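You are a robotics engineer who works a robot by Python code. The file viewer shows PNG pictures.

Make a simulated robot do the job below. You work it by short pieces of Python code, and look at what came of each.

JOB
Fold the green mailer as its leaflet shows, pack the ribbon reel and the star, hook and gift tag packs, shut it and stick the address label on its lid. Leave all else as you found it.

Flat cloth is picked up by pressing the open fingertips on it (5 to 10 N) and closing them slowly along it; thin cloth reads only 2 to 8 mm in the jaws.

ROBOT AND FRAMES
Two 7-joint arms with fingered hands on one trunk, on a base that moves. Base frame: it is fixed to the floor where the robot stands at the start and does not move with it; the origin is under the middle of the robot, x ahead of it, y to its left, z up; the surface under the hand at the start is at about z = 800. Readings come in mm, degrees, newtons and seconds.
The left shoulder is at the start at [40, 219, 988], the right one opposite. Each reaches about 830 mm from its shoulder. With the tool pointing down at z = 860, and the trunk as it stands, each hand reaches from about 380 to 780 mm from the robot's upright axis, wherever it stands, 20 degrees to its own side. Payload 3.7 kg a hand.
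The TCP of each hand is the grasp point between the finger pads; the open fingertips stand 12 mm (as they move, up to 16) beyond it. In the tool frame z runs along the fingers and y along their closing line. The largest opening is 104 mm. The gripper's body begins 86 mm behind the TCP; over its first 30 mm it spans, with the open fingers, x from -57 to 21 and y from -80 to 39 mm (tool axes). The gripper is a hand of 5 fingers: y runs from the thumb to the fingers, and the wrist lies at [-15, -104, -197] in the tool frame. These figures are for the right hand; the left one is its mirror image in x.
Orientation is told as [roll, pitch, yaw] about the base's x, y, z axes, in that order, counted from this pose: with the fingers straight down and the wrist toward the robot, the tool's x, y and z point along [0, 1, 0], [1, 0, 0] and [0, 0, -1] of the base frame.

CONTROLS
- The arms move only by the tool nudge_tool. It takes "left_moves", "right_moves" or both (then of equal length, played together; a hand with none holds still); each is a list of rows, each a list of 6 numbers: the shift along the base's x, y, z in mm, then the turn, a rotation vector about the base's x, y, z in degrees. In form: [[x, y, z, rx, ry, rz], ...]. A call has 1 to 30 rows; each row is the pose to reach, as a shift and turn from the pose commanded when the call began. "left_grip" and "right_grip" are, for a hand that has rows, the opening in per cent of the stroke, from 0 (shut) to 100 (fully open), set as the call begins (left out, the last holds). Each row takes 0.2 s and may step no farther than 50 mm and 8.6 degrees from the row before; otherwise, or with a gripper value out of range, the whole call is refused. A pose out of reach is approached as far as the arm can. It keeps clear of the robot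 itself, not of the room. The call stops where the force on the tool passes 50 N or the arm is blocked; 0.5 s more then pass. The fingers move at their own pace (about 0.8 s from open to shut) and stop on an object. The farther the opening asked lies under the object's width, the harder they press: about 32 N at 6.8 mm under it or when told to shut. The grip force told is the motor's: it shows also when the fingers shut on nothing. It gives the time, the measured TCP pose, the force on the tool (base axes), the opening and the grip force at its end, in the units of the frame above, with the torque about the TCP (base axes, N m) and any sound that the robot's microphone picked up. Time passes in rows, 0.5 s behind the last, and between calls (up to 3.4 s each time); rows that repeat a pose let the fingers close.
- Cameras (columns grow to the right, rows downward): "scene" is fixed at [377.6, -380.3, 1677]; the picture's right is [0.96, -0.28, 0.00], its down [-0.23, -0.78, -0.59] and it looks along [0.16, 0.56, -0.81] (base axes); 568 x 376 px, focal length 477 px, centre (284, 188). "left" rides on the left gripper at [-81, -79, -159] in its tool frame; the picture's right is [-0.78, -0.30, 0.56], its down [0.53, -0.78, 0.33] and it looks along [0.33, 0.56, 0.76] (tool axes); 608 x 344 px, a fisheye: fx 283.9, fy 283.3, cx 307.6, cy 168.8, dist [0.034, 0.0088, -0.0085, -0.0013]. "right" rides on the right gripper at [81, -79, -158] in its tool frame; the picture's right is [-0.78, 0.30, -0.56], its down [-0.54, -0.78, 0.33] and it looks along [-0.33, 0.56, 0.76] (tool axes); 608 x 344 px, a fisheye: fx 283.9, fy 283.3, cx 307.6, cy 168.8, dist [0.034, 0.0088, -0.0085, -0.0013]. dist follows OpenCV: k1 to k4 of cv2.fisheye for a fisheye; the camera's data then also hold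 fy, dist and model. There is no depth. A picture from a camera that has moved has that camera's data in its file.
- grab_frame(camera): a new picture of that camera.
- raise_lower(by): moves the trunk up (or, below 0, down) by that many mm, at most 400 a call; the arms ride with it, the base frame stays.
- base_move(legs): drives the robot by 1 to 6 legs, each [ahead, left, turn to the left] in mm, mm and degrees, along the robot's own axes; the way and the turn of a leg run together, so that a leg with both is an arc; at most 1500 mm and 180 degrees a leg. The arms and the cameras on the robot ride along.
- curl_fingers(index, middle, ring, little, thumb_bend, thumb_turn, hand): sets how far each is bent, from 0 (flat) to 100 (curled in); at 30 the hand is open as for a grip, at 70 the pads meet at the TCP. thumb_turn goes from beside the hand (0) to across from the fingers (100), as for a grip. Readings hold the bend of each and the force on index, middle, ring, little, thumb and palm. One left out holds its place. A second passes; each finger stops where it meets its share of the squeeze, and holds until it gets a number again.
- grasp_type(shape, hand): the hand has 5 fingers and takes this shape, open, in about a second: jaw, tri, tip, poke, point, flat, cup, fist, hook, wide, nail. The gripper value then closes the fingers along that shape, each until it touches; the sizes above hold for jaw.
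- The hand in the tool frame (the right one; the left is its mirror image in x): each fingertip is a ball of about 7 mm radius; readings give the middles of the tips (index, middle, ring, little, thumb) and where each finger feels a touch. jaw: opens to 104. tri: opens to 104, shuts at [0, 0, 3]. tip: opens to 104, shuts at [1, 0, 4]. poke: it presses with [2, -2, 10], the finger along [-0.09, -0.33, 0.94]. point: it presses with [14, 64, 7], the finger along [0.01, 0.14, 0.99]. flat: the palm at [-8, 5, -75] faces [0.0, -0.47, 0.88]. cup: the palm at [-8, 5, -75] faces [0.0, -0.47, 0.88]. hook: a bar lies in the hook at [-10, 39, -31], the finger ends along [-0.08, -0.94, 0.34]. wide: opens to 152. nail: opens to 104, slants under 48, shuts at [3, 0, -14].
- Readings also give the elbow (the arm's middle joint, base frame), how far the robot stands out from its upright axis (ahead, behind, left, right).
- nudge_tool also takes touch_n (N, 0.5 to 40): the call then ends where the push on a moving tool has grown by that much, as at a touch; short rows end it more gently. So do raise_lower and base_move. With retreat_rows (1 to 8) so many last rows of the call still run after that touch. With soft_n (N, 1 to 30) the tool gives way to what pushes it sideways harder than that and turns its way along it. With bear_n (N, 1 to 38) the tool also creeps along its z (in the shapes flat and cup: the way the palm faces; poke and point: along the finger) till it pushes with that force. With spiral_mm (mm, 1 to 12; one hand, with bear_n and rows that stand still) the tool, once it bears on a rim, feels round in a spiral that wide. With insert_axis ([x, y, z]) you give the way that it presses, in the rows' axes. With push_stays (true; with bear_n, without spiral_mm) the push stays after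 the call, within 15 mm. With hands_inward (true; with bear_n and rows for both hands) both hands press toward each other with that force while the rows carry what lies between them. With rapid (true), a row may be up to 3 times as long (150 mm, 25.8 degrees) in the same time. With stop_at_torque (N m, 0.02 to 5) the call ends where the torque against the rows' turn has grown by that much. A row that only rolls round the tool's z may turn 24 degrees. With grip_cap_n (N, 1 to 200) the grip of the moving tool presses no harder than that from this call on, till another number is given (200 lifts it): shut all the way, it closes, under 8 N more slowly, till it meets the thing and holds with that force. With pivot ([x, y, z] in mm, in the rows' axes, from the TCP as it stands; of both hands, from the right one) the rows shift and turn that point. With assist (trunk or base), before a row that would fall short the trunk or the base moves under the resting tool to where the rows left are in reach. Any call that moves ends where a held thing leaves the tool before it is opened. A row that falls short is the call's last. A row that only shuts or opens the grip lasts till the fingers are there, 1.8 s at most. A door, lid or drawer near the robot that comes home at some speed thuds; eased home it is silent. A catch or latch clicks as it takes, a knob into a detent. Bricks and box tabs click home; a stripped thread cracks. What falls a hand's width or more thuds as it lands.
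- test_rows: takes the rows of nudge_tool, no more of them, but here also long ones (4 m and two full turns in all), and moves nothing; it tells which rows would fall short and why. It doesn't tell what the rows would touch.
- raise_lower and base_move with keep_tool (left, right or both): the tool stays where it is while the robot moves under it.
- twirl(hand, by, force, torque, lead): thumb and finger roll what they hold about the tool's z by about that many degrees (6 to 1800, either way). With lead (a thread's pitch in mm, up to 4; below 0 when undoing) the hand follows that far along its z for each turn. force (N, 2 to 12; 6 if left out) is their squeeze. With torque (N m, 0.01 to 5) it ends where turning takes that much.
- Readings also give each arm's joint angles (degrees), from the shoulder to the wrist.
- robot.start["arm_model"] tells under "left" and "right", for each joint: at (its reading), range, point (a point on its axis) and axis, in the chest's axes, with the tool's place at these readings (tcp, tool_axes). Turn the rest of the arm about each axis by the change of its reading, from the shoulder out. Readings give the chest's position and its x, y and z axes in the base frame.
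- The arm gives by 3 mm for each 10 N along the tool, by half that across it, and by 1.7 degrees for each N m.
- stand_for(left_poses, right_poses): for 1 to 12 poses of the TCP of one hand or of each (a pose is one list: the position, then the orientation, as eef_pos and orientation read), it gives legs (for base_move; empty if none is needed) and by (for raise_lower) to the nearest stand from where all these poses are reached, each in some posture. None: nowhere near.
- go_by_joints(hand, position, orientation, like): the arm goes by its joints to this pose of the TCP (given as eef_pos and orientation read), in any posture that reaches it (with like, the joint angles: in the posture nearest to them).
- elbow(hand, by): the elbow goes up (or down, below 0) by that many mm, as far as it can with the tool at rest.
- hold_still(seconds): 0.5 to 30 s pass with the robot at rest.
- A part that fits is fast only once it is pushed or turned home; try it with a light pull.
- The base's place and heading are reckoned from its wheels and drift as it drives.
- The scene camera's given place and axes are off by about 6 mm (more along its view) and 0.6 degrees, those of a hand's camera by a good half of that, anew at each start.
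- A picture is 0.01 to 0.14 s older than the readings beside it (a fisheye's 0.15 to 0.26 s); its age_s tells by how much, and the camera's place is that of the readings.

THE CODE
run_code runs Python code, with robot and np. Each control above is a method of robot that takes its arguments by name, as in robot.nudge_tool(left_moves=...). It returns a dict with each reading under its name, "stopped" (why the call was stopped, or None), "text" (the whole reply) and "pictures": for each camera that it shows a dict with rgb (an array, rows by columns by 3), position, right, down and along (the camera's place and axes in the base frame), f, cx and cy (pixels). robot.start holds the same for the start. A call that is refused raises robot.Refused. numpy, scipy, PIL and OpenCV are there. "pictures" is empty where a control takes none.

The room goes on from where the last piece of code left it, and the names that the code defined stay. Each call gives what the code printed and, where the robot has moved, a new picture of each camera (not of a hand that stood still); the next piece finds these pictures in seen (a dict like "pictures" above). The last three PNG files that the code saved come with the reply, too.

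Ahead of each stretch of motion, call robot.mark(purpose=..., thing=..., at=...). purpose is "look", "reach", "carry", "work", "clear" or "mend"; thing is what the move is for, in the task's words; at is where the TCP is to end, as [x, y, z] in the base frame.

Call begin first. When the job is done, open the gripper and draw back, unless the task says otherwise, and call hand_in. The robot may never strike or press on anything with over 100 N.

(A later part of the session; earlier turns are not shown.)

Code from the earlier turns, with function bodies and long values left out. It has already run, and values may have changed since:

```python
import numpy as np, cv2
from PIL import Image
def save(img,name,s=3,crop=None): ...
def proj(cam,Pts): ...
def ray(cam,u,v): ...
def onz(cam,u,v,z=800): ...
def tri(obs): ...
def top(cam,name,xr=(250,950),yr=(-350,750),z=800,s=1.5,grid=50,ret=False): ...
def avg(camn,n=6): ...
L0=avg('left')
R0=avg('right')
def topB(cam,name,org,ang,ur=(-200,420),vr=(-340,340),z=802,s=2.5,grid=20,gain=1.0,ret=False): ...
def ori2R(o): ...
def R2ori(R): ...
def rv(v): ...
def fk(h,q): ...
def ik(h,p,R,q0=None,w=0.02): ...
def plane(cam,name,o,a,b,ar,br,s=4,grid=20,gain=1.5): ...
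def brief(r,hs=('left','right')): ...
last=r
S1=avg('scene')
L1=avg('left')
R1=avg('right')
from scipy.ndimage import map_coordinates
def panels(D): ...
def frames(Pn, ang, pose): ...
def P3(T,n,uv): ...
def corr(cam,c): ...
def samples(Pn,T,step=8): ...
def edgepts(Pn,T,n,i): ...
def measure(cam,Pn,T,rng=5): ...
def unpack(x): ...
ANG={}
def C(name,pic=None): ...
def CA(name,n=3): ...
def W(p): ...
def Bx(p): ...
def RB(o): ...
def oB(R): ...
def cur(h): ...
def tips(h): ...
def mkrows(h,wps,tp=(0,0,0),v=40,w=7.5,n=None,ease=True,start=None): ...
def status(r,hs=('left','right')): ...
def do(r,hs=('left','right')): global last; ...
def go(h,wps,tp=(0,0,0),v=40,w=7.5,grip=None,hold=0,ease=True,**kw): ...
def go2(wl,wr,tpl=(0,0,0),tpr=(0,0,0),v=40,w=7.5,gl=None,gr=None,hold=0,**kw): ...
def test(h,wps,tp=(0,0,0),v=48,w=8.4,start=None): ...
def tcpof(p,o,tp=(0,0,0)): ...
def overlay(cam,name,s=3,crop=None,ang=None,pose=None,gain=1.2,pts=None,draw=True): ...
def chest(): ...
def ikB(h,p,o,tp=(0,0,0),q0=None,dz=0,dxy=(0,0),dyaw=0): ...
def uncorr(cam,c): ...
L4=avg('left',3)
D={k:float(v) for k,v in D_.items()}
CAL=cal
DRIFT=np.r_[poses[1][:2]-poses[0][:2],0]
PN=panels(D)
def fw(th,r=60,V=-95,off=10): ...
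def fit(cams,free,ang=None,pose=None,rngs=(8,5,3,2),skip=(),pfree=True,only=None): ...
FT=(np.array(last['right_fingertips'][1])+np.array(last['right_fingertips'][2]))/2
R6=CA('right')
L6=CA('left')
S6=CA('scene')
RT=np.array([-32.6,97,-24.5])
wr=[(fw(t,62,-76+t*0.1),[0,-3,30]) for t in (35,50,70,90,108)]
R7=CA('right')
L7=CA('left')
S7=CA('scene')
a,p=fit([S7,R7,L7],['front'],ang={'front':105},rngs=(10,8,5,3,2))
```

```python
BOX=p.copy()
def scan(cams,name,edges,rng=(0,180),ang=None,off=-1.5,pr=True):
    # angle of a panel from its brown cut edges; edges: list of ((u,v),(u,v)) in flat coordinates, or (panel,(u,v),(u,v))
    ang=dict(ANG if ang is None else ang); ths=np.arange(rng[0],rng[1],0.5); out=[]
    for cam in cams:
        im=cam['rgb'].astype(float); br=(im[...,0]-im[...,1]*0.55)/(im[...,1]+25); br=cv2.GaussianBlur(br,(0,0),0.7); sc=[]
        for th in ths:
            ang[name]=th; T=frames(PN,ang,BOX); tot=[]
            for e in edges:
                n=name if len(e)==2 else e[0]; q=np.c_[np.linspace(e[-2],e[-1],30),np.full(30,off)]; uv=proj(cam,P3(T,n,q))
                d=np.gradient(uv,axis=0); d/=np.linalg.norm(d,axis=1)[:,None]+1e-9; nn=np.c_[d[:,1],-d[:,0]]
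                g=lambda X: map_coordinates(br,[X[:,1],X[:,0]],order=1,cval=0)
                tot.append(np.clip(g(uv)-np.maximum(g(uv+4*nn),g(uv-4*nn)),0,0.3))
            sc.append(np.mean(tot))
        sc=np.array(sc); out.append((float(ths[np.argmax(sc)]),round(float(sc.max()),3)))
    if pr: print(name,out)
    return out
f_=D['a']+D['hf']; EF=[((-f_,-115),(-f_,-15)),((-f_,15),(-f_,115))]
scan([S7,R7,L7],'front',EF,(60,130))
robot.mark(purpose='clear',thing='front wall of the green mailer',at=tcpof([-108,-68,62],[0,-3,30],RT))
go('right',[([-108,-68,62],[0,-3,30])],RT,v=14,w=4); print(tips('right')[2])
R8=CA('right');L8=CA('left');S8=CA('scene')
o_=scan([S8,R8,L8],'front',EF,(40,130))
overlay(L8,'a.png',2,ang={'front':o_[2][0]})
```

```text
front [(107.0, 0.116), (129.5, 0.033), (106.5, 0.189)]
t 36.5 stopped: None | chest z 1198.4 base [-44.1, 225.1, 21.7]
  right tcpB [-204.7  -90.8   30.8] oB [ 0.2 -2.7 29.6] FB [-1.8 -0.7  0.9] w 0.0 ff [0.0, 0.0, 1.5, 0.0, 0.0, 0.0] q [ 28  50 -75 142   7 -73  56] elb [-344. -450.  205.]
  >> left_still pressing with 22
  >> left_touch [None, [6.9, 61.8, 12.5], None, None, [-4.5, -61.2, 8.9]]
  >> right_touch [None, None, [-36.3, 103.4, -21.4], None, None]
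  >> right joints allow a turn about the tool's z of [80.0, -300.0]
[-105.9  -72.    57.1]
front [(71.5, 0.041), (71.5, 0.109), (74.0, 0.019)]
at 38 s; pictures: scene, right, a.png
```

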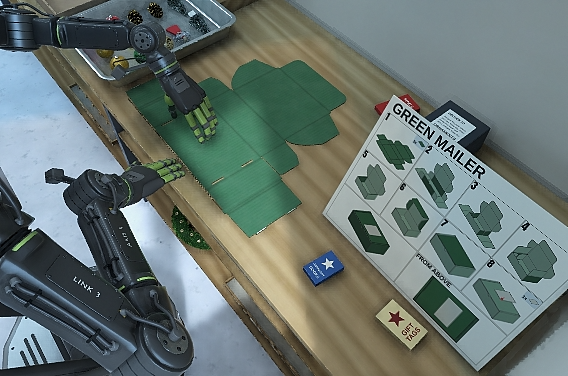

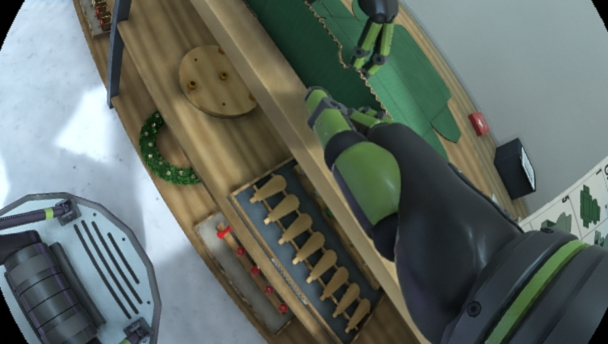

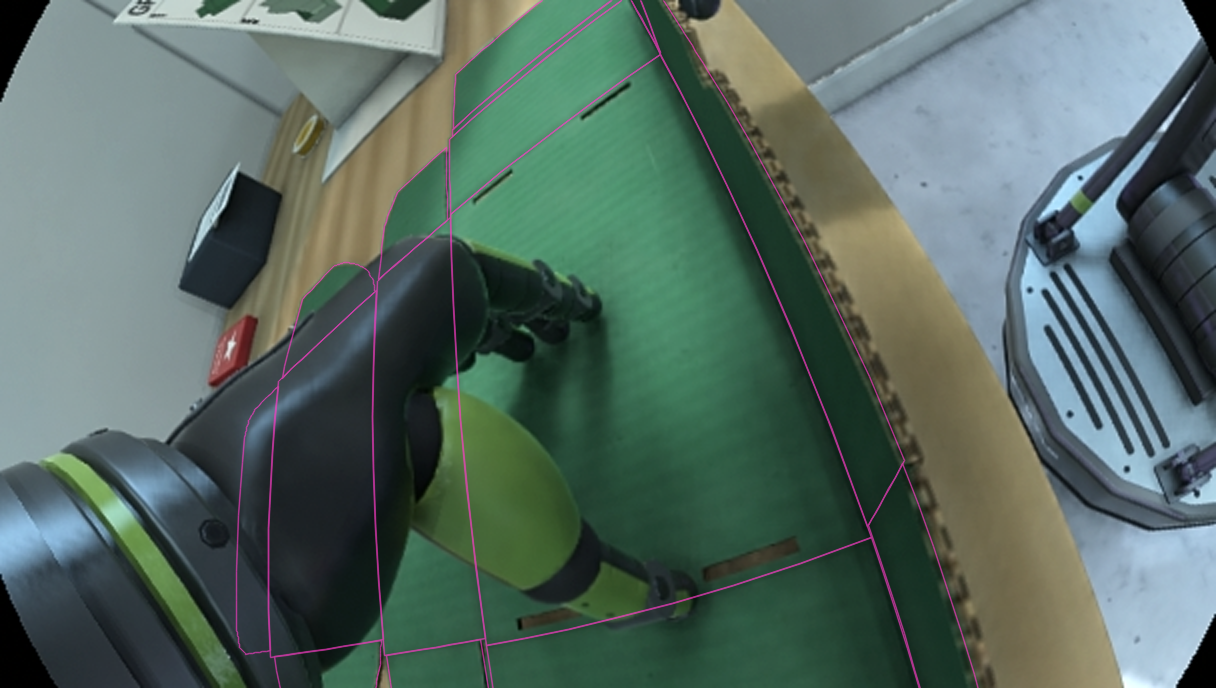

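```python
robot.mark(purpose='clear',thing='front wall of the green mailer',at=tcpof([-142,-74,32],[0,-3,30],RT))
go('right',[([-125,-72,48],[0,-3,30]),([-142,-74,32],[0,-3,30])],RT,v=12,w=4,hold=2); print(tips('right')[2])
R8=CA('right');L8=CA('left');S8=CA('scene')
o_=scan([S8,R8,L8],'front',EF,(20,130))
overlay(R8,'a.png',2,ang={'front':o_[1][0]})
```

```text
t 39.6 stopped: None | chest z 1197.7 base [-44.0, 225.1, 21.7]
  right tcpB [-242.9  -92.1    4.1] oB [-0.1 -3.  30.3] FB [-0.3  0.   0.2] w 0.0 ff [0.1, 0.1, 0.0, 0.0, 0.1, 0.0] q [ 20  52 -79 142  -5 -70  59] elb [-375. -453.  197.]
  >> left_mean force [-0.15, 3.1, 22.2]
  >> left_still pressing with 22
  >> left_touch [None, [8.4, 62.6, 10.7], None, None, [-4.1, -61.7, 8.9]]
  >> right_mean force [-0.02, -0.04, 0.08]
  >> right joints allow a turn about the tool's z of [90.0, -300.0]
[-145.8  -72.1   30.8]
front [(78.0, 0.018), (55.5, 0.159), (57.5, 0.029)]
at 41 s; pictures: scene, right, a.png
```

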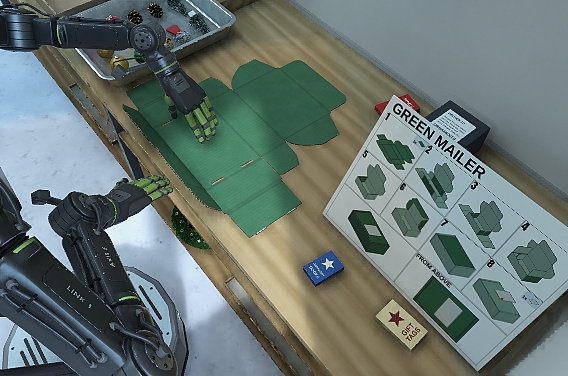

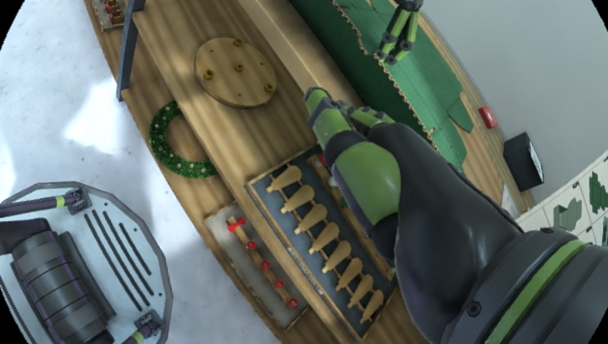

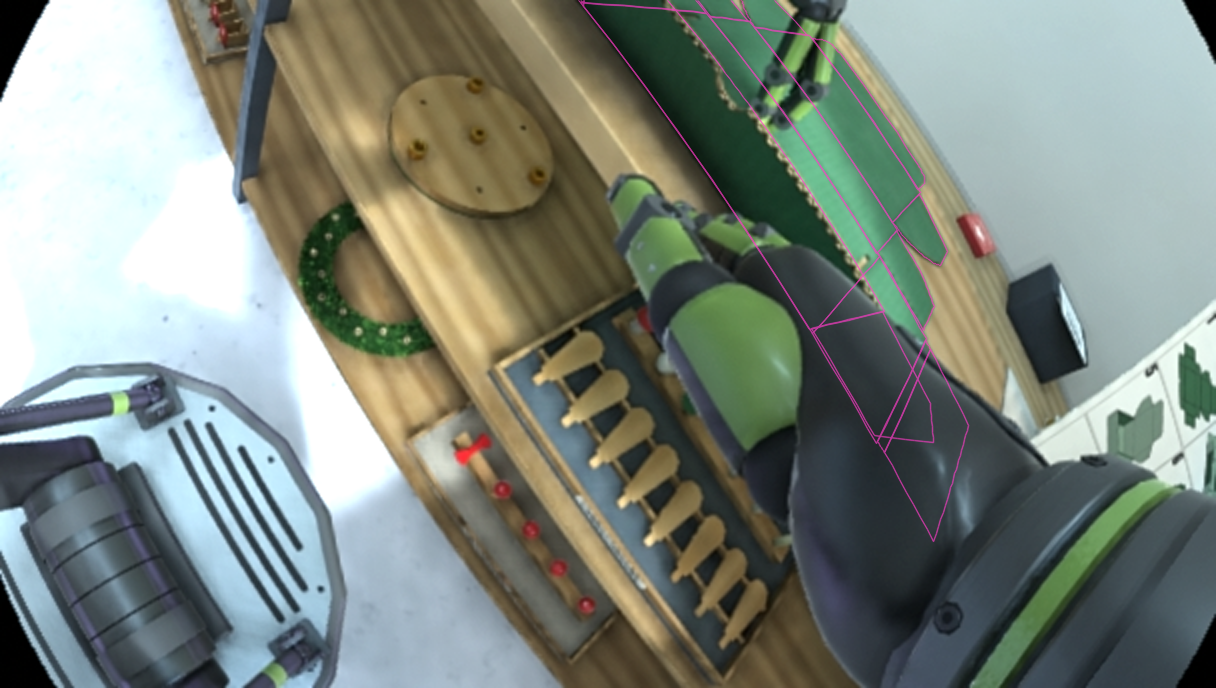

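```python
def rel(h,ds,rots=None,grip=None,**kw):
    Rb=rv([0,0,BOX[3]]); rows=[np.r_[Rb@np.array(d[:3],float),Rb@np.array(d[3:6] if len(d)>3 else [0,0,0],float)].round(2).tolist() for d in ds]
    a={h+'_moves':rows}
    if grip is not None: a[h+'_grip']=grip
    return do(robot.nudge_tool(**a,**kw),(h,))
robot.mark(purpose='work',thing='base of the green mailer (hold down)',at=tcpof([36,58,12],[0,0,-80]))
rel('left',[[0,0,12],[10,-2,20],[32,-6,20],[43,-7,14],[43,-7,10]])
rel('left',[[0,0,0]]*4,bear_n=20,push_stays=True); print(tips('left'))
R9=CA('right');L9=CA('left');S9=CA('scene')
a,p=fit([S9,L9],[],ang={'front':55},skip=('front','efL','efR')); BOX=p.copy()
o_=scan([S9,R9,L9],'front',EF,(20,130))
robot.mark(purpose='work',thing='front wall of the green mailer (crease over)',at=tcpof(fw(155,56,-62),[0,10,30],RT))
wr=[(fw(t,58,-68+(t-55)*0.06),[0,-3+(t-55)*0.13,30]) for t in (55,80,105,130,155)]
go('right',wr,RT,v=16,w=4,hold=3); print(tips('right'),last['left_ft_force'])
R9=CA('right');L9=CA('left');S9=CA('scene')
o_=scan([S9,R9,L9],'front',EF,(120,180))
overlay(L9,'a.png',2,ang={'front':o_[2][0]})
```

```text
t 42.2 stopped: None | chest z 1197.5 base [-44.1, 225.1, 21.8]
  left tcpB [32.3 60.  10.3] oB [  0.4  -0.7 -83.5] FB [-0.9  0.2  4.8] w 98.3 ff [0.0, 4.4, 0.0, 0.0, 0.0, 0.0] q [ 52  24 -60  71  82 -64 -52] elb [-207.  336.  223.]
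  >> left_touch [None, [8.4, 61.9, 10.9], None, None, None]
  >> left joints allow a turn about the tool's z of [50.0, -160.0]
t 43.2 stopped: None | chest z 1198.2 base [-44.1, 225.2, 21.8]
  left tcpB [33.8 57.3  8.6] oB [  0.7  -1.7 -83.6] FB [-4.2  3.6 19.1] w 97.6 ff [0.0, 14.8, 0.0, 0.0, 4.0, 0.1] q [ 52  24 -59  70  83 -63 -54] elb [-207.  334.  221.]
  >> left_mean force [-3.58, 1.45, 14.3]
  >> left_still pressing with 20
  >> left_touch [None, [7.5, 60.7, 11.1], None, None, [-1.1, -60.6, 6.5]]
  >> right_mean force [0.12, -0.21, 0.19]
  >> left joints allow a turn about the tool's z of [50.0, -180.0]
[[ 35.   -1.    7.7]
 [ 50.3   0.6   7.6]
 [ 67.8   0.5  11.9]
 [ 82.7   5.6  29.7]
 [ 27.1 116.6   6. ]]
n [150, 66] med 0.16 [412.2 406.4 803.   21.8] {'front': 55.0}
front [(78.0, 0.017), (56.0, 0.163), (56.0, 0.023)]
t 46.8 stopped: None | chest z 1198.6 base [-44.1, 225.1, 21.7]
  right tcpB [-134.3  -81.6   32.4] oB [ 0.   7.4 29.9] FB [-16.1  -5.3  12.3] w 0.0 ff [0.1, 19.4, 0.0, 0.0, 0.0, 0.0] q [ 42  41 -70 126  32 -77  47] elb [-278. -414.  210.]
  >> left_mean force [2.98, 4.69, 18.11]
  >> left_still pressing with 20
  >> left_touch [None, [7.8, 64.4, 11.4], None, None, [-4.3, -65.5, 8.4]]
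  >> right_mean force [-11.98, -10.76, 12.99]
  >> right_touch [None, [-14.4, 111.2, -15.2], None, None, None]
  >> right joints allow a turn about the tool's z of [50.0, -220.0]
[[ -57.5  -23.7   41.2]
 [ -39.1  -37.8   34.4]
 [ -34.6  -61.2   40.3]
 [ -37.6  -88.9   58.1]
 [-101.1  -15.3   71.2]] [4.5, 4.3, 18.8]
front [(120.0, 0.006), (127.5, 0.002), (126.5, 0.006)]
at 48 s; pictures: scene, right, left, a.png
```

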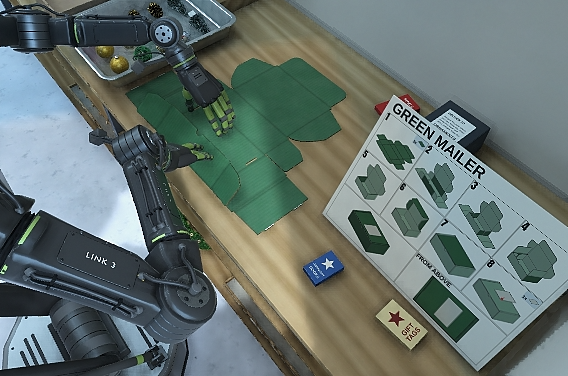

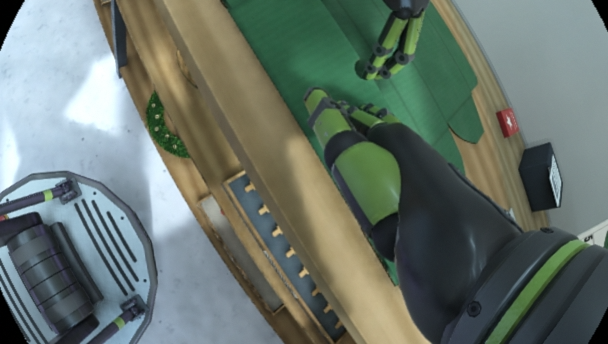

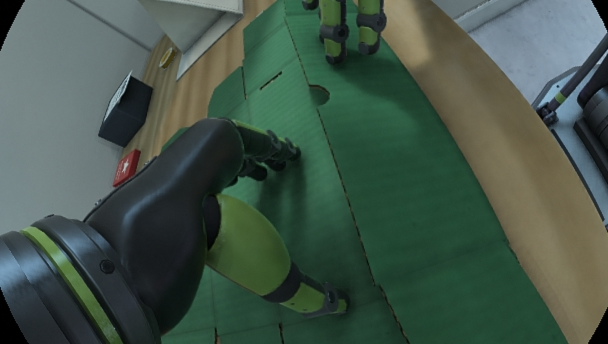

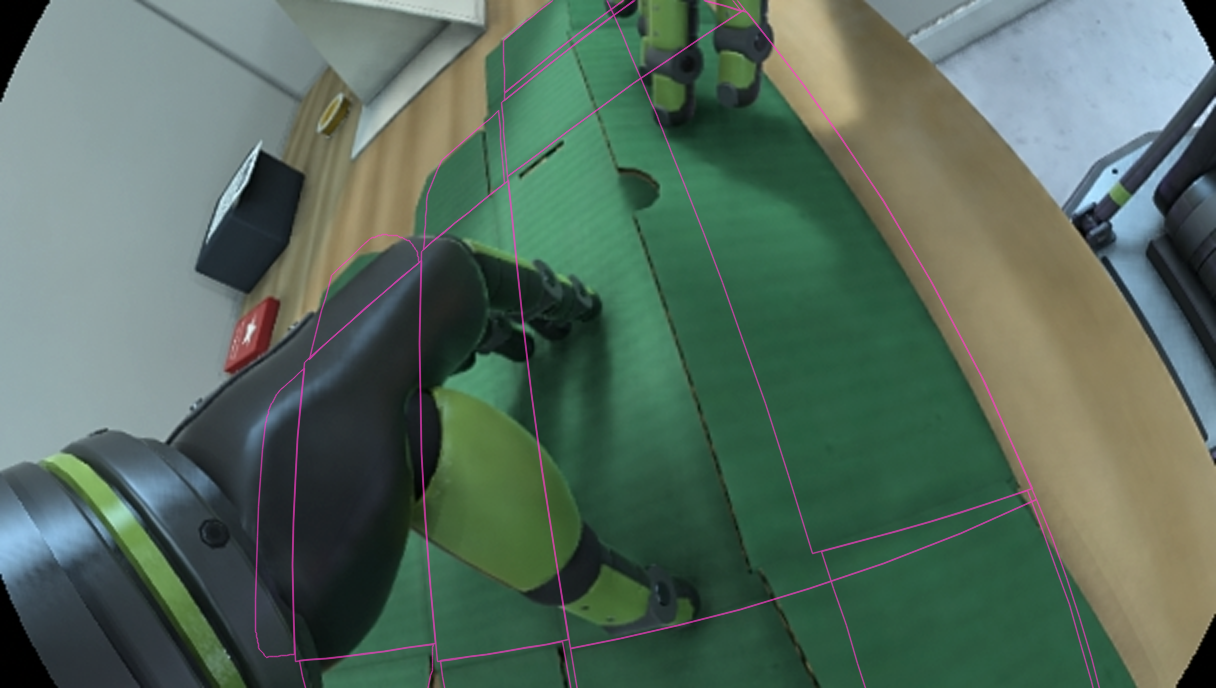

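```python
a,p=fit([S9,L9,R9],[],ang={'front':145},skip=('front','efL','efR'),rngs=(12,9,6,3,2)); BOX=p.copy()
o_=scan([S9,R9,L9],'front',EF,(110,180))
overlay(L9,'a.png',2,ang={'front':o_[2][0]})
print(tips('right'))
robot.mark(purpose='clear',thing='front wall of the green mailer',at=tcpof([-115,-72,60],[0,0,30],RT))
wr=[(fw(125,58,-64),[0,6,30]),(fw(100,60,-68),[0,3,30]),([-115,-72,60],[0,0,30])]
go('right',wr,RT,v=16,w=4,hold=1); print(tips('right')[2],last['left_ft_force'])
R10=CA('right');L10=CA('left');S10=CA('scene')
a,p=fit([S10,L10],[],ang={'front':85},skip=('front','efL','efR')); BOX=p.copy()
o_=scan([S10,R10,L10],'front',EF,(50,130))
overlay(L10,'b.png',2,ang={'front':o_[2][0]})
```

```text
n [136, 52, 27] med 0.25 [419.6 406.9 803.   24.1] {'front': 145.0}
front [(110.0, 0.007), (138.5, 0.002), (148.0, 0.05)]
[[ -65.4  -18.8   41.2]
 [ -47.6  -33.6   34.4]
 [ -44.1  -57.2   40.3]
 [ -48.2  -84.7   58.1]
 [-108.6   -8.6   71.2]]
t 50.0 stopped: None | chest z 1198.9 base [-44.1, 225.1, 21.7]
  right tcpB [-210.7  -93.4   29.5] oB [ 0.1  2.5 29.7] FB [-0.4  0.2 -0.1] w 0.0 ff [0.0, 0.0, 0.0, 0.1, 0.0, 0.0] q [ 31  52 -72 140  18 -73  51] elb [-361. -436.  213.]
  >> left_still pressing with 20
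  >> left_touch [None, [7.3, 60.5, 11.2], None, None, [-3.3, -65.0, 7.4]]
  >> right joints allow a turn about the tool's z of [80.0, -280.0]
[-111.9  -73.2   45.6] [1.3, 0.4, 20.8]
n [140, 60] med 0.2 [420.7 407.4 803.   23.9] {'front': 85.0}
front [(65.5, 0.049), (78.0, 0.127), (79.0, 0.013)]
at 51 s; pictures: scene, right, a.png, b.png
```

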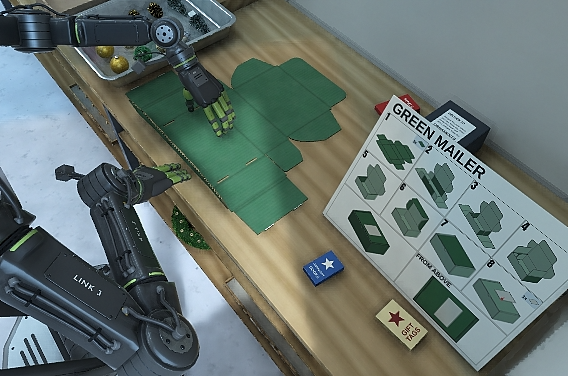

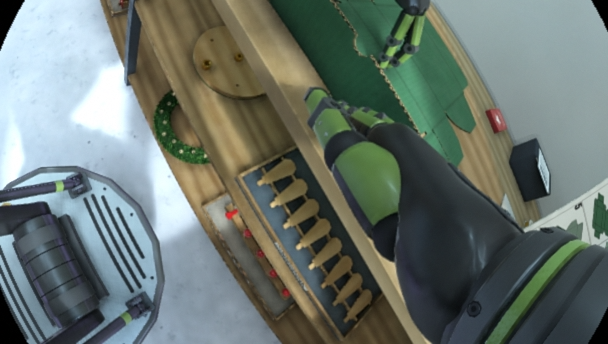

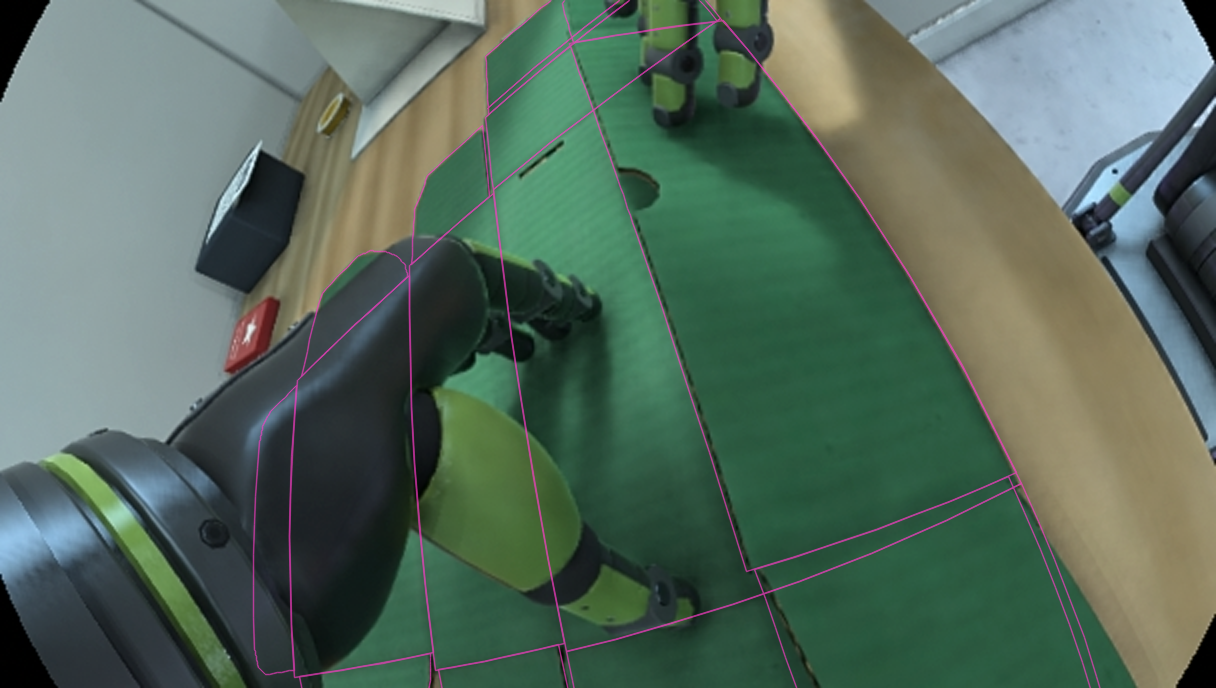

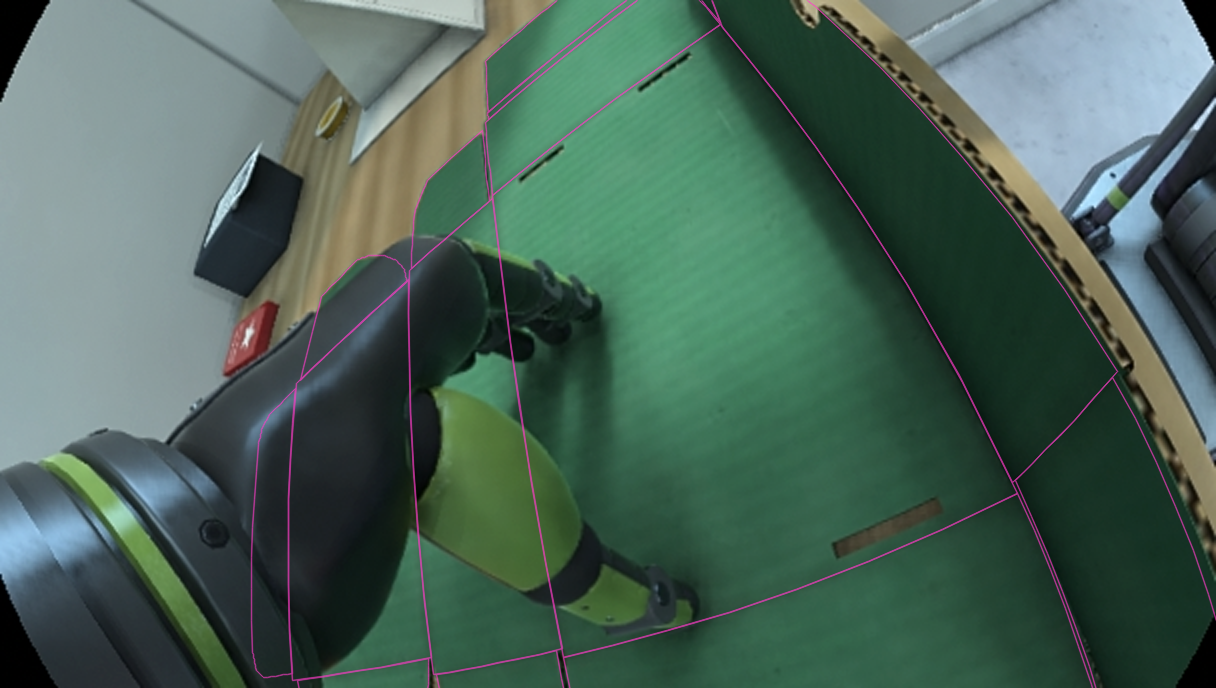

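```python
ANG={'front':78}
S1c=C('scene',S1); L1c=C('left',L1); R1c=C('right',R1)
def C0(name,pic):
    c=corr(pic,CAL[name]); c['position']=c['position']+DRIFT; return c
L0c=C0('left',L0); R0c=C0('right',R0)
ims=[]
for z in (870,890):
    ims.append(np.hstack([topB(c,None,BOX[:2],BOX[3],ur=(-200,330),vr=(200,450),z=z,s=1.6,grid=50,ret=True) for c in (S10,L1c)]))
Image.fromarray(np.hstack(ims)).save('a.png')
topB(S10,'b.png',BOX[:2],BOX[3],ur=(-220,560),vr=(-760,360),z=800,s=1.6,grid=50)
# leaflet corners: bottom-left, top-left
print('BL',Bx(tri([(S10,323.5,214.5),(R0c,116.3,180)])[0]),Bx(onz(S10,323.5,214.5,803)),Bx(onz(L0c,452.5,93.5,800)))
print('TL',[ (Bx(p),e) for p,e in [tri([(S10,393.7,94.5),(C('left',L4),59.5,13)])]],'BR',Bx(onz(S10,477.5,371,803)))
```

```text
BL [  68.5 -333.4   -3.1] [  68.5 -335.4    0. ] [  70.3 -333.4   -3. ]
TL [(array([ 220.5, -336.5,  257.2]), [np.float64(2.131502628914172), np.float64(2.1315026289144177)])] BR [  52.5 -752.3    0. ]
at 51 s; pictures: a.png, b.png
```

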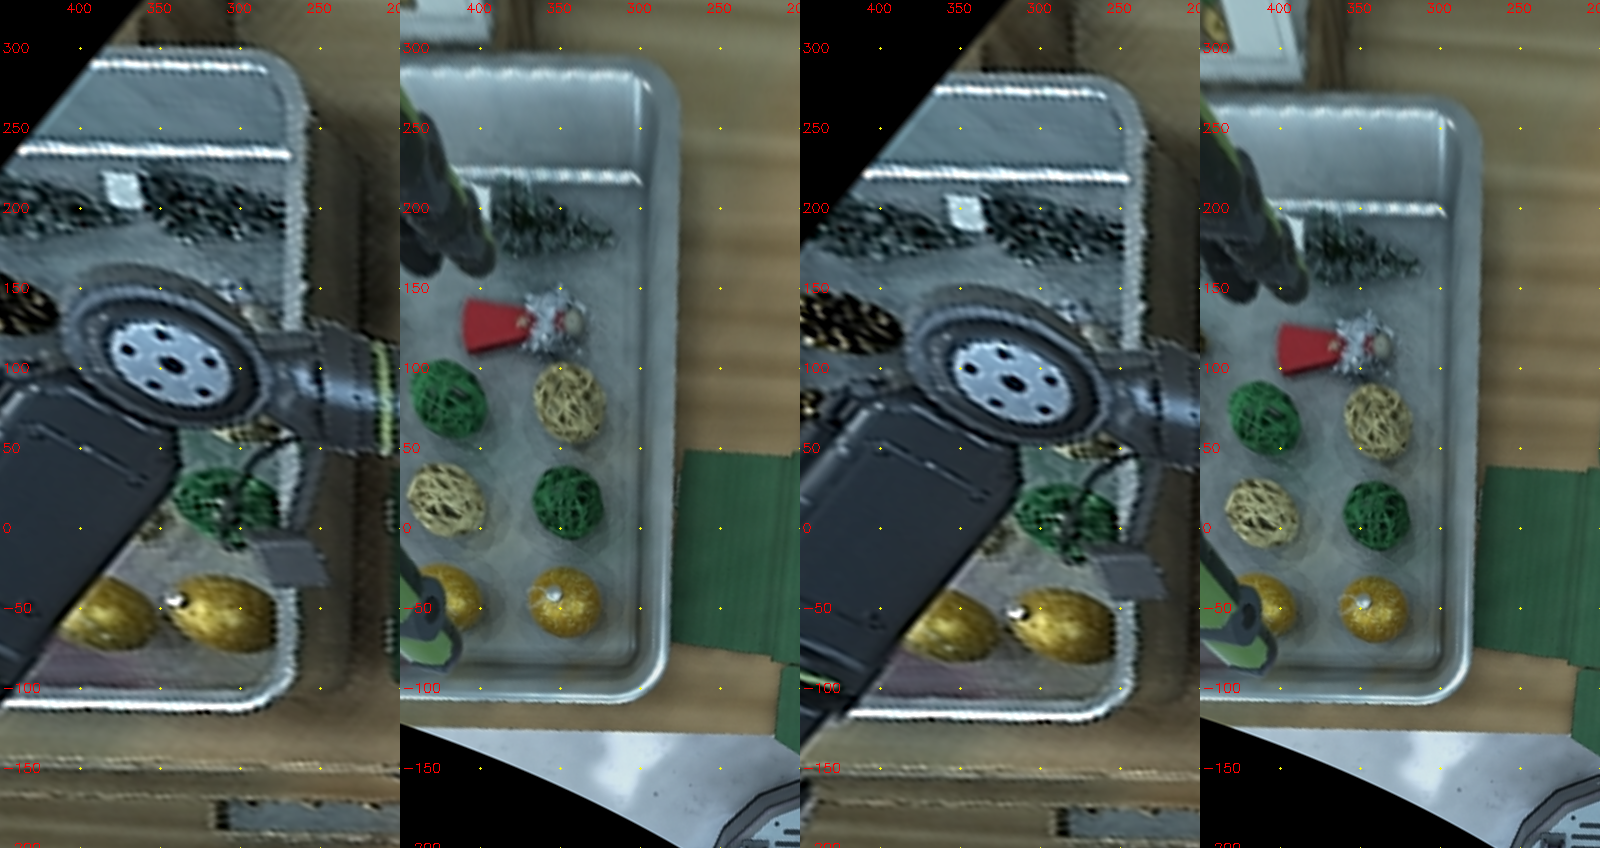

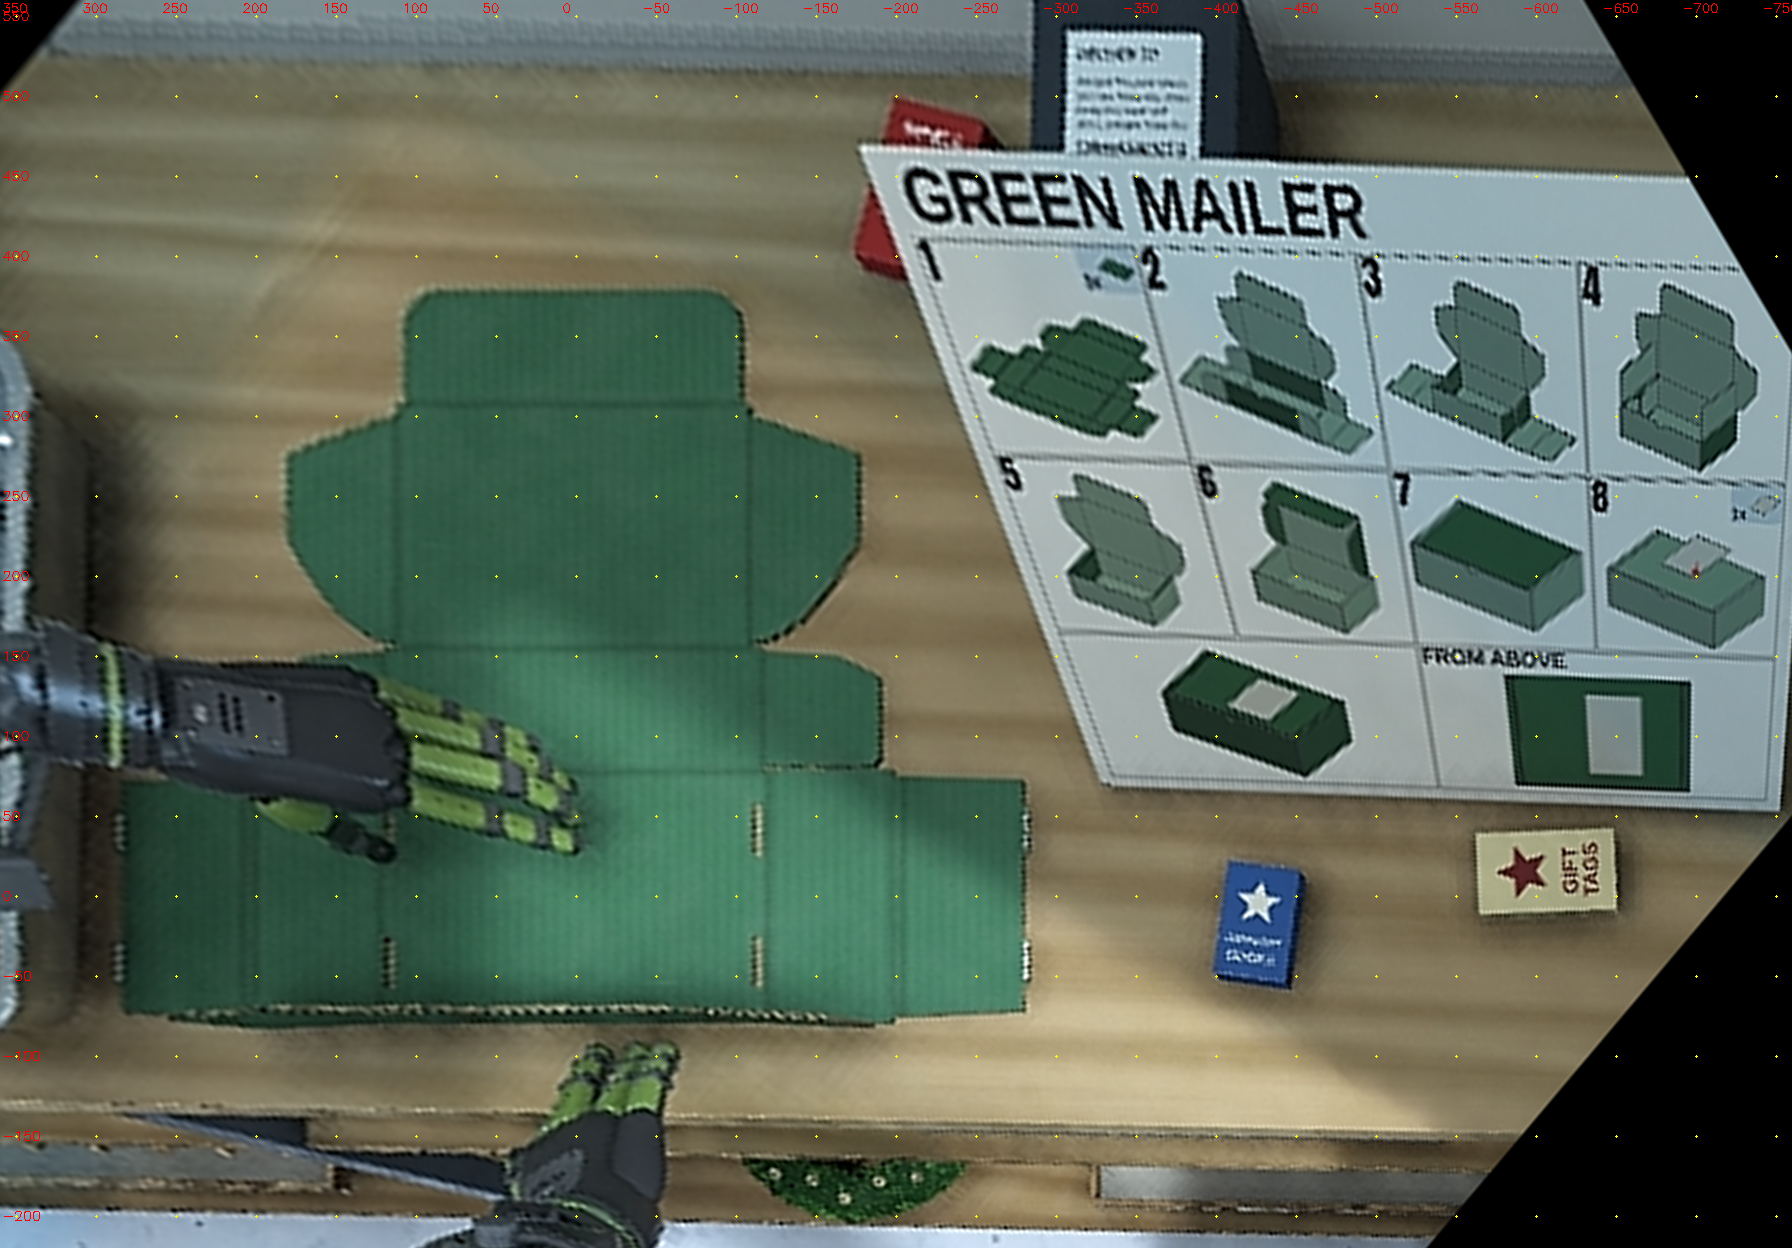

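```python
ENV=dict(edge=W([[-130,300,-3],[-148,-500,-3]]),tray=W([[-108,277,55],[300,277,55]]),leaf=W([[69,-334,0],[220,-336,257],[52,-752,0]]),hook=W([-18,-426,0]),tags=W([15,-610,0]))
FT_=np.array([0,.82,.57]); FT_/=np.linalg.norm(FT_); NT_=np.array([0,-FT_[2],FT_[1]])
def flatR(yaw,slant,roll=0):
    # flat fingers: heading, slope below level, roll about the fingers (right hand: + lifts the thumb side)
    y,s=np.radians([yaw,slant]); f=np.array([np.cos(s)*np.cos(y),np.cos(s)*np.sin(y),-np.sin(s)])
    xw=np.array([-np.sin(y),np.cos(y),0]); xw=rv(f*roll)@xw; n=np.cross(xw,f)
    return np.c_[xw,f,n]@np.c_[[1,0,0],FT_,NT_].T
MT=np.array([-11,105.9,-19.2])
print(R2ori(flatR(55,32,15)),R2ori(flatR(0,34.8,0)))
robot.mark(purpose='reach',thing='base of the green mailer',at=tcpof([-15,12,10],[0,0,-55]))
wl=[([30,54,24],[0,0,-80]),([-14,12,20],[0,0,-55])]
wr=[([-125,-130,100],flatR(38,32,3)),([-30,-235,130],flatR(50,32,10)),([70,-235,100],flatR(55,32,15))]
test('right',wr,MT); test('left',wl)
go2(wl,wr,tpr=MT,v=35,w=6)
do(robot.grasp_type(shape='wide',hand='left'),('left',)); print(last['left_fingertips']); print(tips('left'))
```

```text
[12.7 -1.9 46.5] [ 0. -0.  0.]
right hand would fall short: row 1, 2 (row 1: joint 4 at its end (1 is at the shoulder); short by 12.0 mm and 1.0 degrees; another posture of the arm reaches the last pose; with assist the robot looks for a place from which the rows are in reach)
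right fingertips at the last pose, as now bent (base frame): [[555.0, 214.0, 907.0], [579.0, 219.0, 901.0], [595.0, 202.0, 897.0], [613.0, 175.0, 907.0], [520.0, 186.0, 938.0]]
every row is in reach
left fingertips at the last pose, as now bent (base frame): [[445.0, 379.0, 806.0], [454.0, 393.0, 805.0], [464.0, 407.0, 809.0], [470.0, 421.0, 828.0], [348.0, 445.0, 811.0]]
t 52.4 stopped: None | chest z 1196.9 base [-44.0, 225.1, 21.7]
  left tcpB [27.1 55.9 14. ] oB [ -0.2   0.5 -81.5] FB [-0.1 -2.2  4.1] w 101.2 ff [0.0, 3.7, 0.1, 0.0, 0.0, 0.1] q [ 52  24 -60  73  79 -63 -46] elb [-206.  344.  221.]
  right tcpB [-215.3 -126.9   47.7] oB [ 0.9  0.9 32.4] FB [-0.2 -0.6  0.2] w 0.0 ff [0.0, 0.1, 0.0, 0.0, 0.0, 0.0] q [ 32  63 -71 144  23 -64  49] elb [-383. -474.  265.]
  >> left_touch [None, [10.3, 58.1, 12.4], None, None, None]
  >> right hand out of reach, approached as far as the arm can row 2 (row 2: joint 4 at its end (1 is at the shoulder); short by 12.0 mm and 1.0 degrees)
  >> left joints allow a turn about the tool's z of [50.0, -160.0]
  >> right joints allow a turn about the tool's z of [0.0, -280.0]
t 53.3 stopped: None | chest z 1196.9 base [-44.1, 225.2, 21.7]
  left tcpB [25.8 57.8 10.4] oB [ -0.4   1.2 -81.3] FB [-0.1  0.9 -0.4] w 148.6 ff [0.0, 0.0, 0.1, 0.1, 0.1, 0.0] q [ 52  24 -60  73  79 -64 -45] elb [-206.  344.  221.]
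[[-5.6, 80.3, -11.8], [11.3, 80.2, -11.6], [27.9, 82.1, -14.9], [44.2, 74.7, -33.0], [-0.5, -83.4, -13.4]]
[[ 32.4 -22.6  20.6]
 [ 49.1 -20.   20.3]
 [ 65.9 -19.4  23.4]
 [ 81.  -10.   41.6]
 [ 12.8 139.9  25.6]]
at 53 s; pictures: scene, right, left
```

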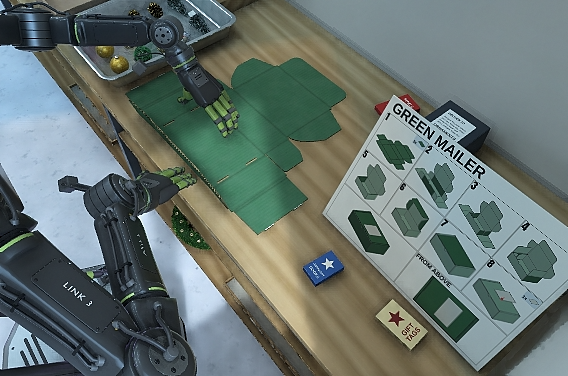

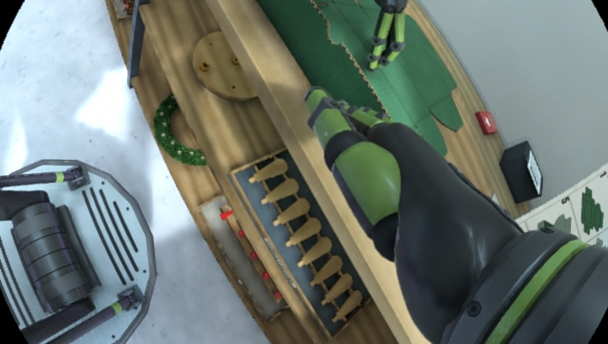

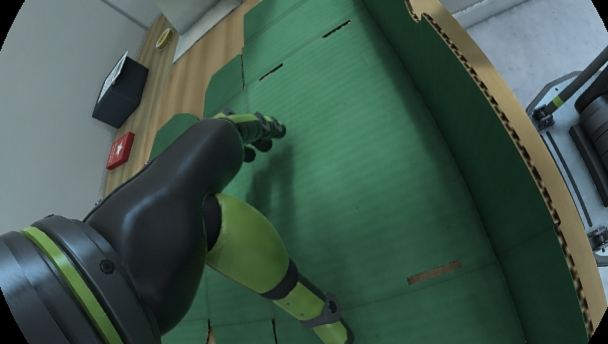

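```python
def okrows(h,rows):
    t=robot.test_rows(**{h+'_moves':np.round(rows,2).tolist()})['text']
    if 'every row is in reach' not in t: raise RuntimeError(t)
def go(h,wps,tp=(0,0,0),v=40,w=7.5,grip=None,hold=0,ease=True,chk=True,**kw):
    rows=mkrows(h,wps,tp,v,w,ease=ease)
    if hold: rows=np.vstack([rows]+[rows[-1:]]*hold)
    assert len(rows)<=30,len(rows)
    if chk: okrows(h,rows)
    a={h+'_moves':rows.round(2).tolist()}
    if grip is not None: a[h+'_grip']=grip
    return do(robot.nudge_tool(**a,**kw),(h,))
def go2(wl,wr,tpl=(0,0,0),tpr=(0,0,0),v=40,w=7.5,gl=None,gr=None,hold=0,chk=True,**kw):
    n=max(len(mkrows('left',wl,tpl,v,w)),len(mkrows('right',wr,tpr,v,w))); a={}
    for h,wp,tp,g in(('left',wl,tpl,gl),('right',wr,tpr,gr)):
        rows=mkrows(h,wp,tp,v,w,n=n); rows=np.vstack([rows]+[rows[-1:]]*hold); assert len(rows)<=30,len(rows)
        if chk: okrows(h,rows)
        a[h+'_moves']=rows.round(2).tolist()
        if g is not None: a[h+'_grip']=g
    return do(robot.nudge_tool(**a,**kw))
print(tips('right'))
wl=[([-16,14,8],[0,0,-55])]
wr=[([-118,-80,72],flatR(34,48,0)),([-105,-105,104],flatR(38,58,0)),([-30,-200,125],flatR(50,48,8)),([60,-225,110],flatR(55,34,15))]
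go2(wl,wr,tpr=MT,v=35,w=6); print(tips('left'))
```

```text
[[-141.4  -67.2   66.7]
 [-118.9  -80.5   64.2]
 [-117.6 -102.8   65.6]
 [-120.7 -132.6   81. ]
 [-188.3  -62.7   93.4]]
t 57.0 stopped: None | chest z 1196.9 base [-44.1, 225.1, 21.7]
  left tcpB [-15.1  13.7   7.2] oB [ -0.2  -0.2 -55.3] FB [ 0.5 -0.  -0.3] w 151.4 ff [0.1, 0.0, 0.1, 0.1, 0.1, 0.0] q [ 44  25 -62  93  48 -58   3] elb [-232.  350.  189.]
  right tcpB [ -25.5 -291.    93.7] oB [12.7  0.3 46.6] FB [ 0.2 -1.1 -1.1] w 0.0 ff [0.1, 0.1, 0.0, 0.1, 0.0, 0.1] q [ 50  62 -53  87 102 -63 -32] elb [-341. -473.  297.]
  >> left joints allow a turn about the tool's z of [110.0, -110.0]
  >> right joints allow a turn about the tool's z of [220.0, -120.0]
[[ 27.7 -58.   22. ]
 [ 40.5 -48.1  20.1]
 [ 55.6 -38.6  24.6]
 [ 65.8 -24.4  44.4]
 [-61.8  82.2  23.3]]
at 57 s; pictures: scene, right, left
```

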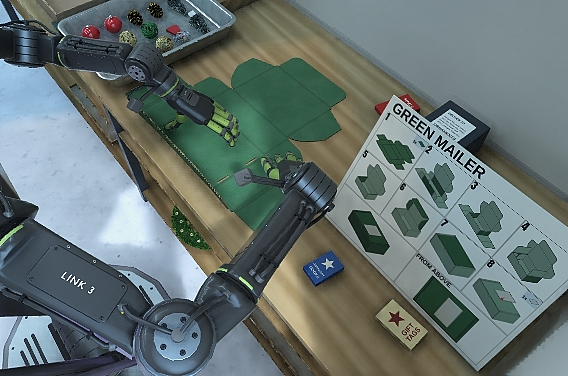

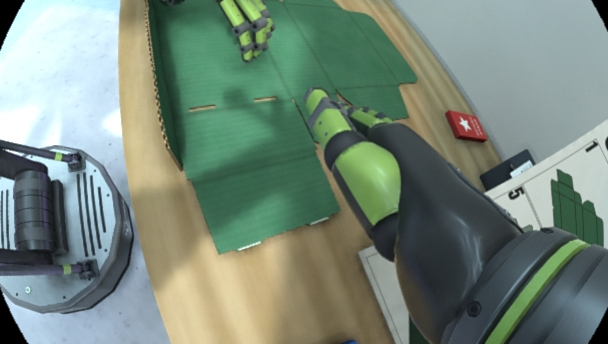

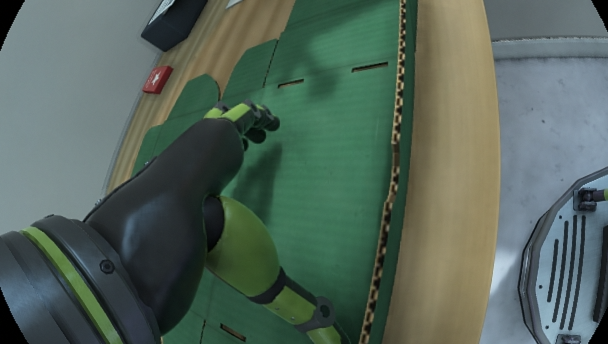

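```python
L11=CA('left');R11=CA('right');S11=CA('scene')
a,p=fit([S11,L11,R11],[],skip=('front','efL','efR')); BOX=p.copy()
scan([L11,R11],'front',EF,(60,110))
def edge_on_row(cam,v,u0,u1):
    im=cam['rgb'][v-1:v+2,u0:u1].astype(float).mean(0); g=im[:,0]-im[:,2]; k=np.argmax(abs(np.diff(g))); return u0+k+0.5
E=[onz(L11,edge_on_row(L11,v,450,520),v,800) for v in (20,80,140,200,260,320)]+[onz(R11,edge_on_row(R11,v,105,175),v,800) for v in (30,100,170,240,310)]
print(Bx(E))
robot.mark(purpose='carry',thing='green mailer (draw it over the table edge)',at=tcpof([-118,-16,-5],[0,0,-55]))
rel('left',[[0,0,-5],[0,0,-9],[0,0,-10],[0,0,-10],[0,0,-10]],bear_n=8,push_stays=True); print(tips('left'))
```

```text
n [110, 57, 100] med 0.2 [419.1 406.6 803.   24. ] {'front': 78.0}
front [(79.5, 0.097), (77.5, 0.003)]
[[-136.  -147.    -3. ]
 [-134.1  -89.2   -3. ]
 [-133.1  -45.4   -3. ]
 [-132.7   -8.8   -3. ]
 [-131.6   24.5   -3. ]
 [-131.1   57.1   -3. ]
 [-132.5   53.1   -3. ]
 [-136.5  -80.3   -3. ]
 [-138.5 -172.2   -3. ]
 [-139.4 -245.8   -3. ]
 [-141.6 -311.8   -3. ]]
t 58.4 stopped: None | chest z 1198.7 base [-44.1, 225.2, 21.8]
  left tcpB [-12.1  14.1  -7.7] oB [  0.   -0.8 -55.3] FB [-0.6  1.6  9.9] w 151.5 ff [0.0, 5.7, 0.0, 0.0, 4.3, 0.1] q [ 42  24 -62  91  47 -56   2] elb [-234.  348.  184.]
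  >> left_mean force [-1.13, 0.92, 8.04]
  >> left_still pressing with 8
  >> left_touch [None, [10.4, 88.4, -6.4], None, None, [0.0, -84.6, -8.8]]
  >> right_mean force [-0.1, -0.1, -0.2]
  >> left joints allow a turn about the tool's z of [100.0, -110.0]
[[ 30.5 -57.5   7.9]
 [ 45.7 -48.5   7.1]
 [ 58.4 -38.1  10.7]
 [ 68.4 -23.8  30.4]
 [-59.9  82.9   6.1]]
at 58 s; pictures: scene, left
```

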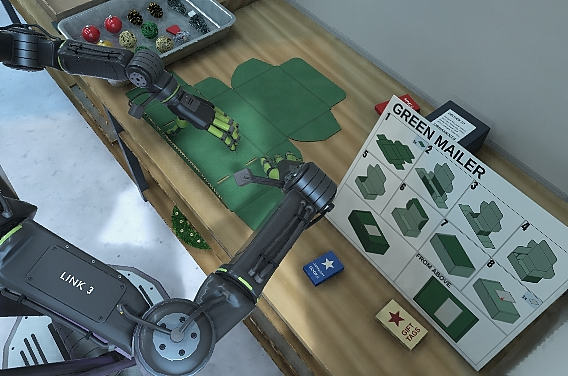

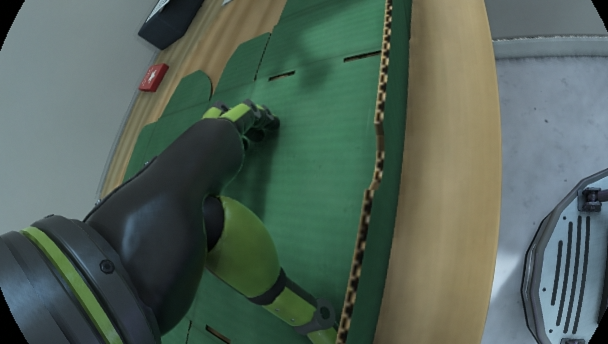

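```python
ss=[.05,.17,.33,.5,.67,.83,.95,1,1]
p0=cur('left')[0]
rel('left',[[-106*s,-30*s,0,0,0,-1.5*s] for s in ss],bear_n=8,push_stays=True)
g=BOX.copy(); g[:2]+=(cur('left')[0]-p0)[:2]; g[3]-=1.5
L12=CA('left');R12=CA('right');S12=CA('scene')
a,p=fit([S12,L12,R12],[],pose=g,skip=('front','efL','efR'),rngs=(14,10,6,3,2)); BOX=p.copy()
ENV['edge']=np.array([E[0],E[5]]); print('edge',Bx(E)[[0,3,5,10]]); print(tips('left'))
overlay(S12,'a.png',4,(80,40,370,280))
```

```text
t 60.4 stopped: None | chest z 1197.8 base [-44.0, 225.1, 21.7]
  left tcpB [-115.4  -15.7   -7.3] oB [  0.3  -0.9 -56.7] FB [3.7 0.4 9.7] w 151.5 ff [0.0, 5.6, 0.1, 0.0, 4.6, 0.0] q [ 33  25 -65 110  31 -63  16] elb [-271.  354.  156.]
  >> left_still pressing with 8
  >> left_touch [None, [9.1, 87.0, -6.1], None, None, [-2.8, -85.6, -11.5]]
  >> left joints allow a turn about the tool's z of [190.0, -90.0]
n [24, 2, 20] med 0.51 [361.5 364.3 803.   34.2] {'front': 78.0}
edge [[ -88.3 -118.2   -3. ]
 [ -60.8   17.2   -3. ]
 [ -47.6   81.8   -3. ]
 [-122.6 -279.5   -3. ]]
[[-17.6 -71.3   8.4]
 [ -2.7 -64.6   6.8]
 [ 13.6 -57.8  11.4]
 [ 26.2 -45.8  31.2]
 [-78.4  84.3   5.9]]
at 60 s; pictures: scene, left, a.png
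```

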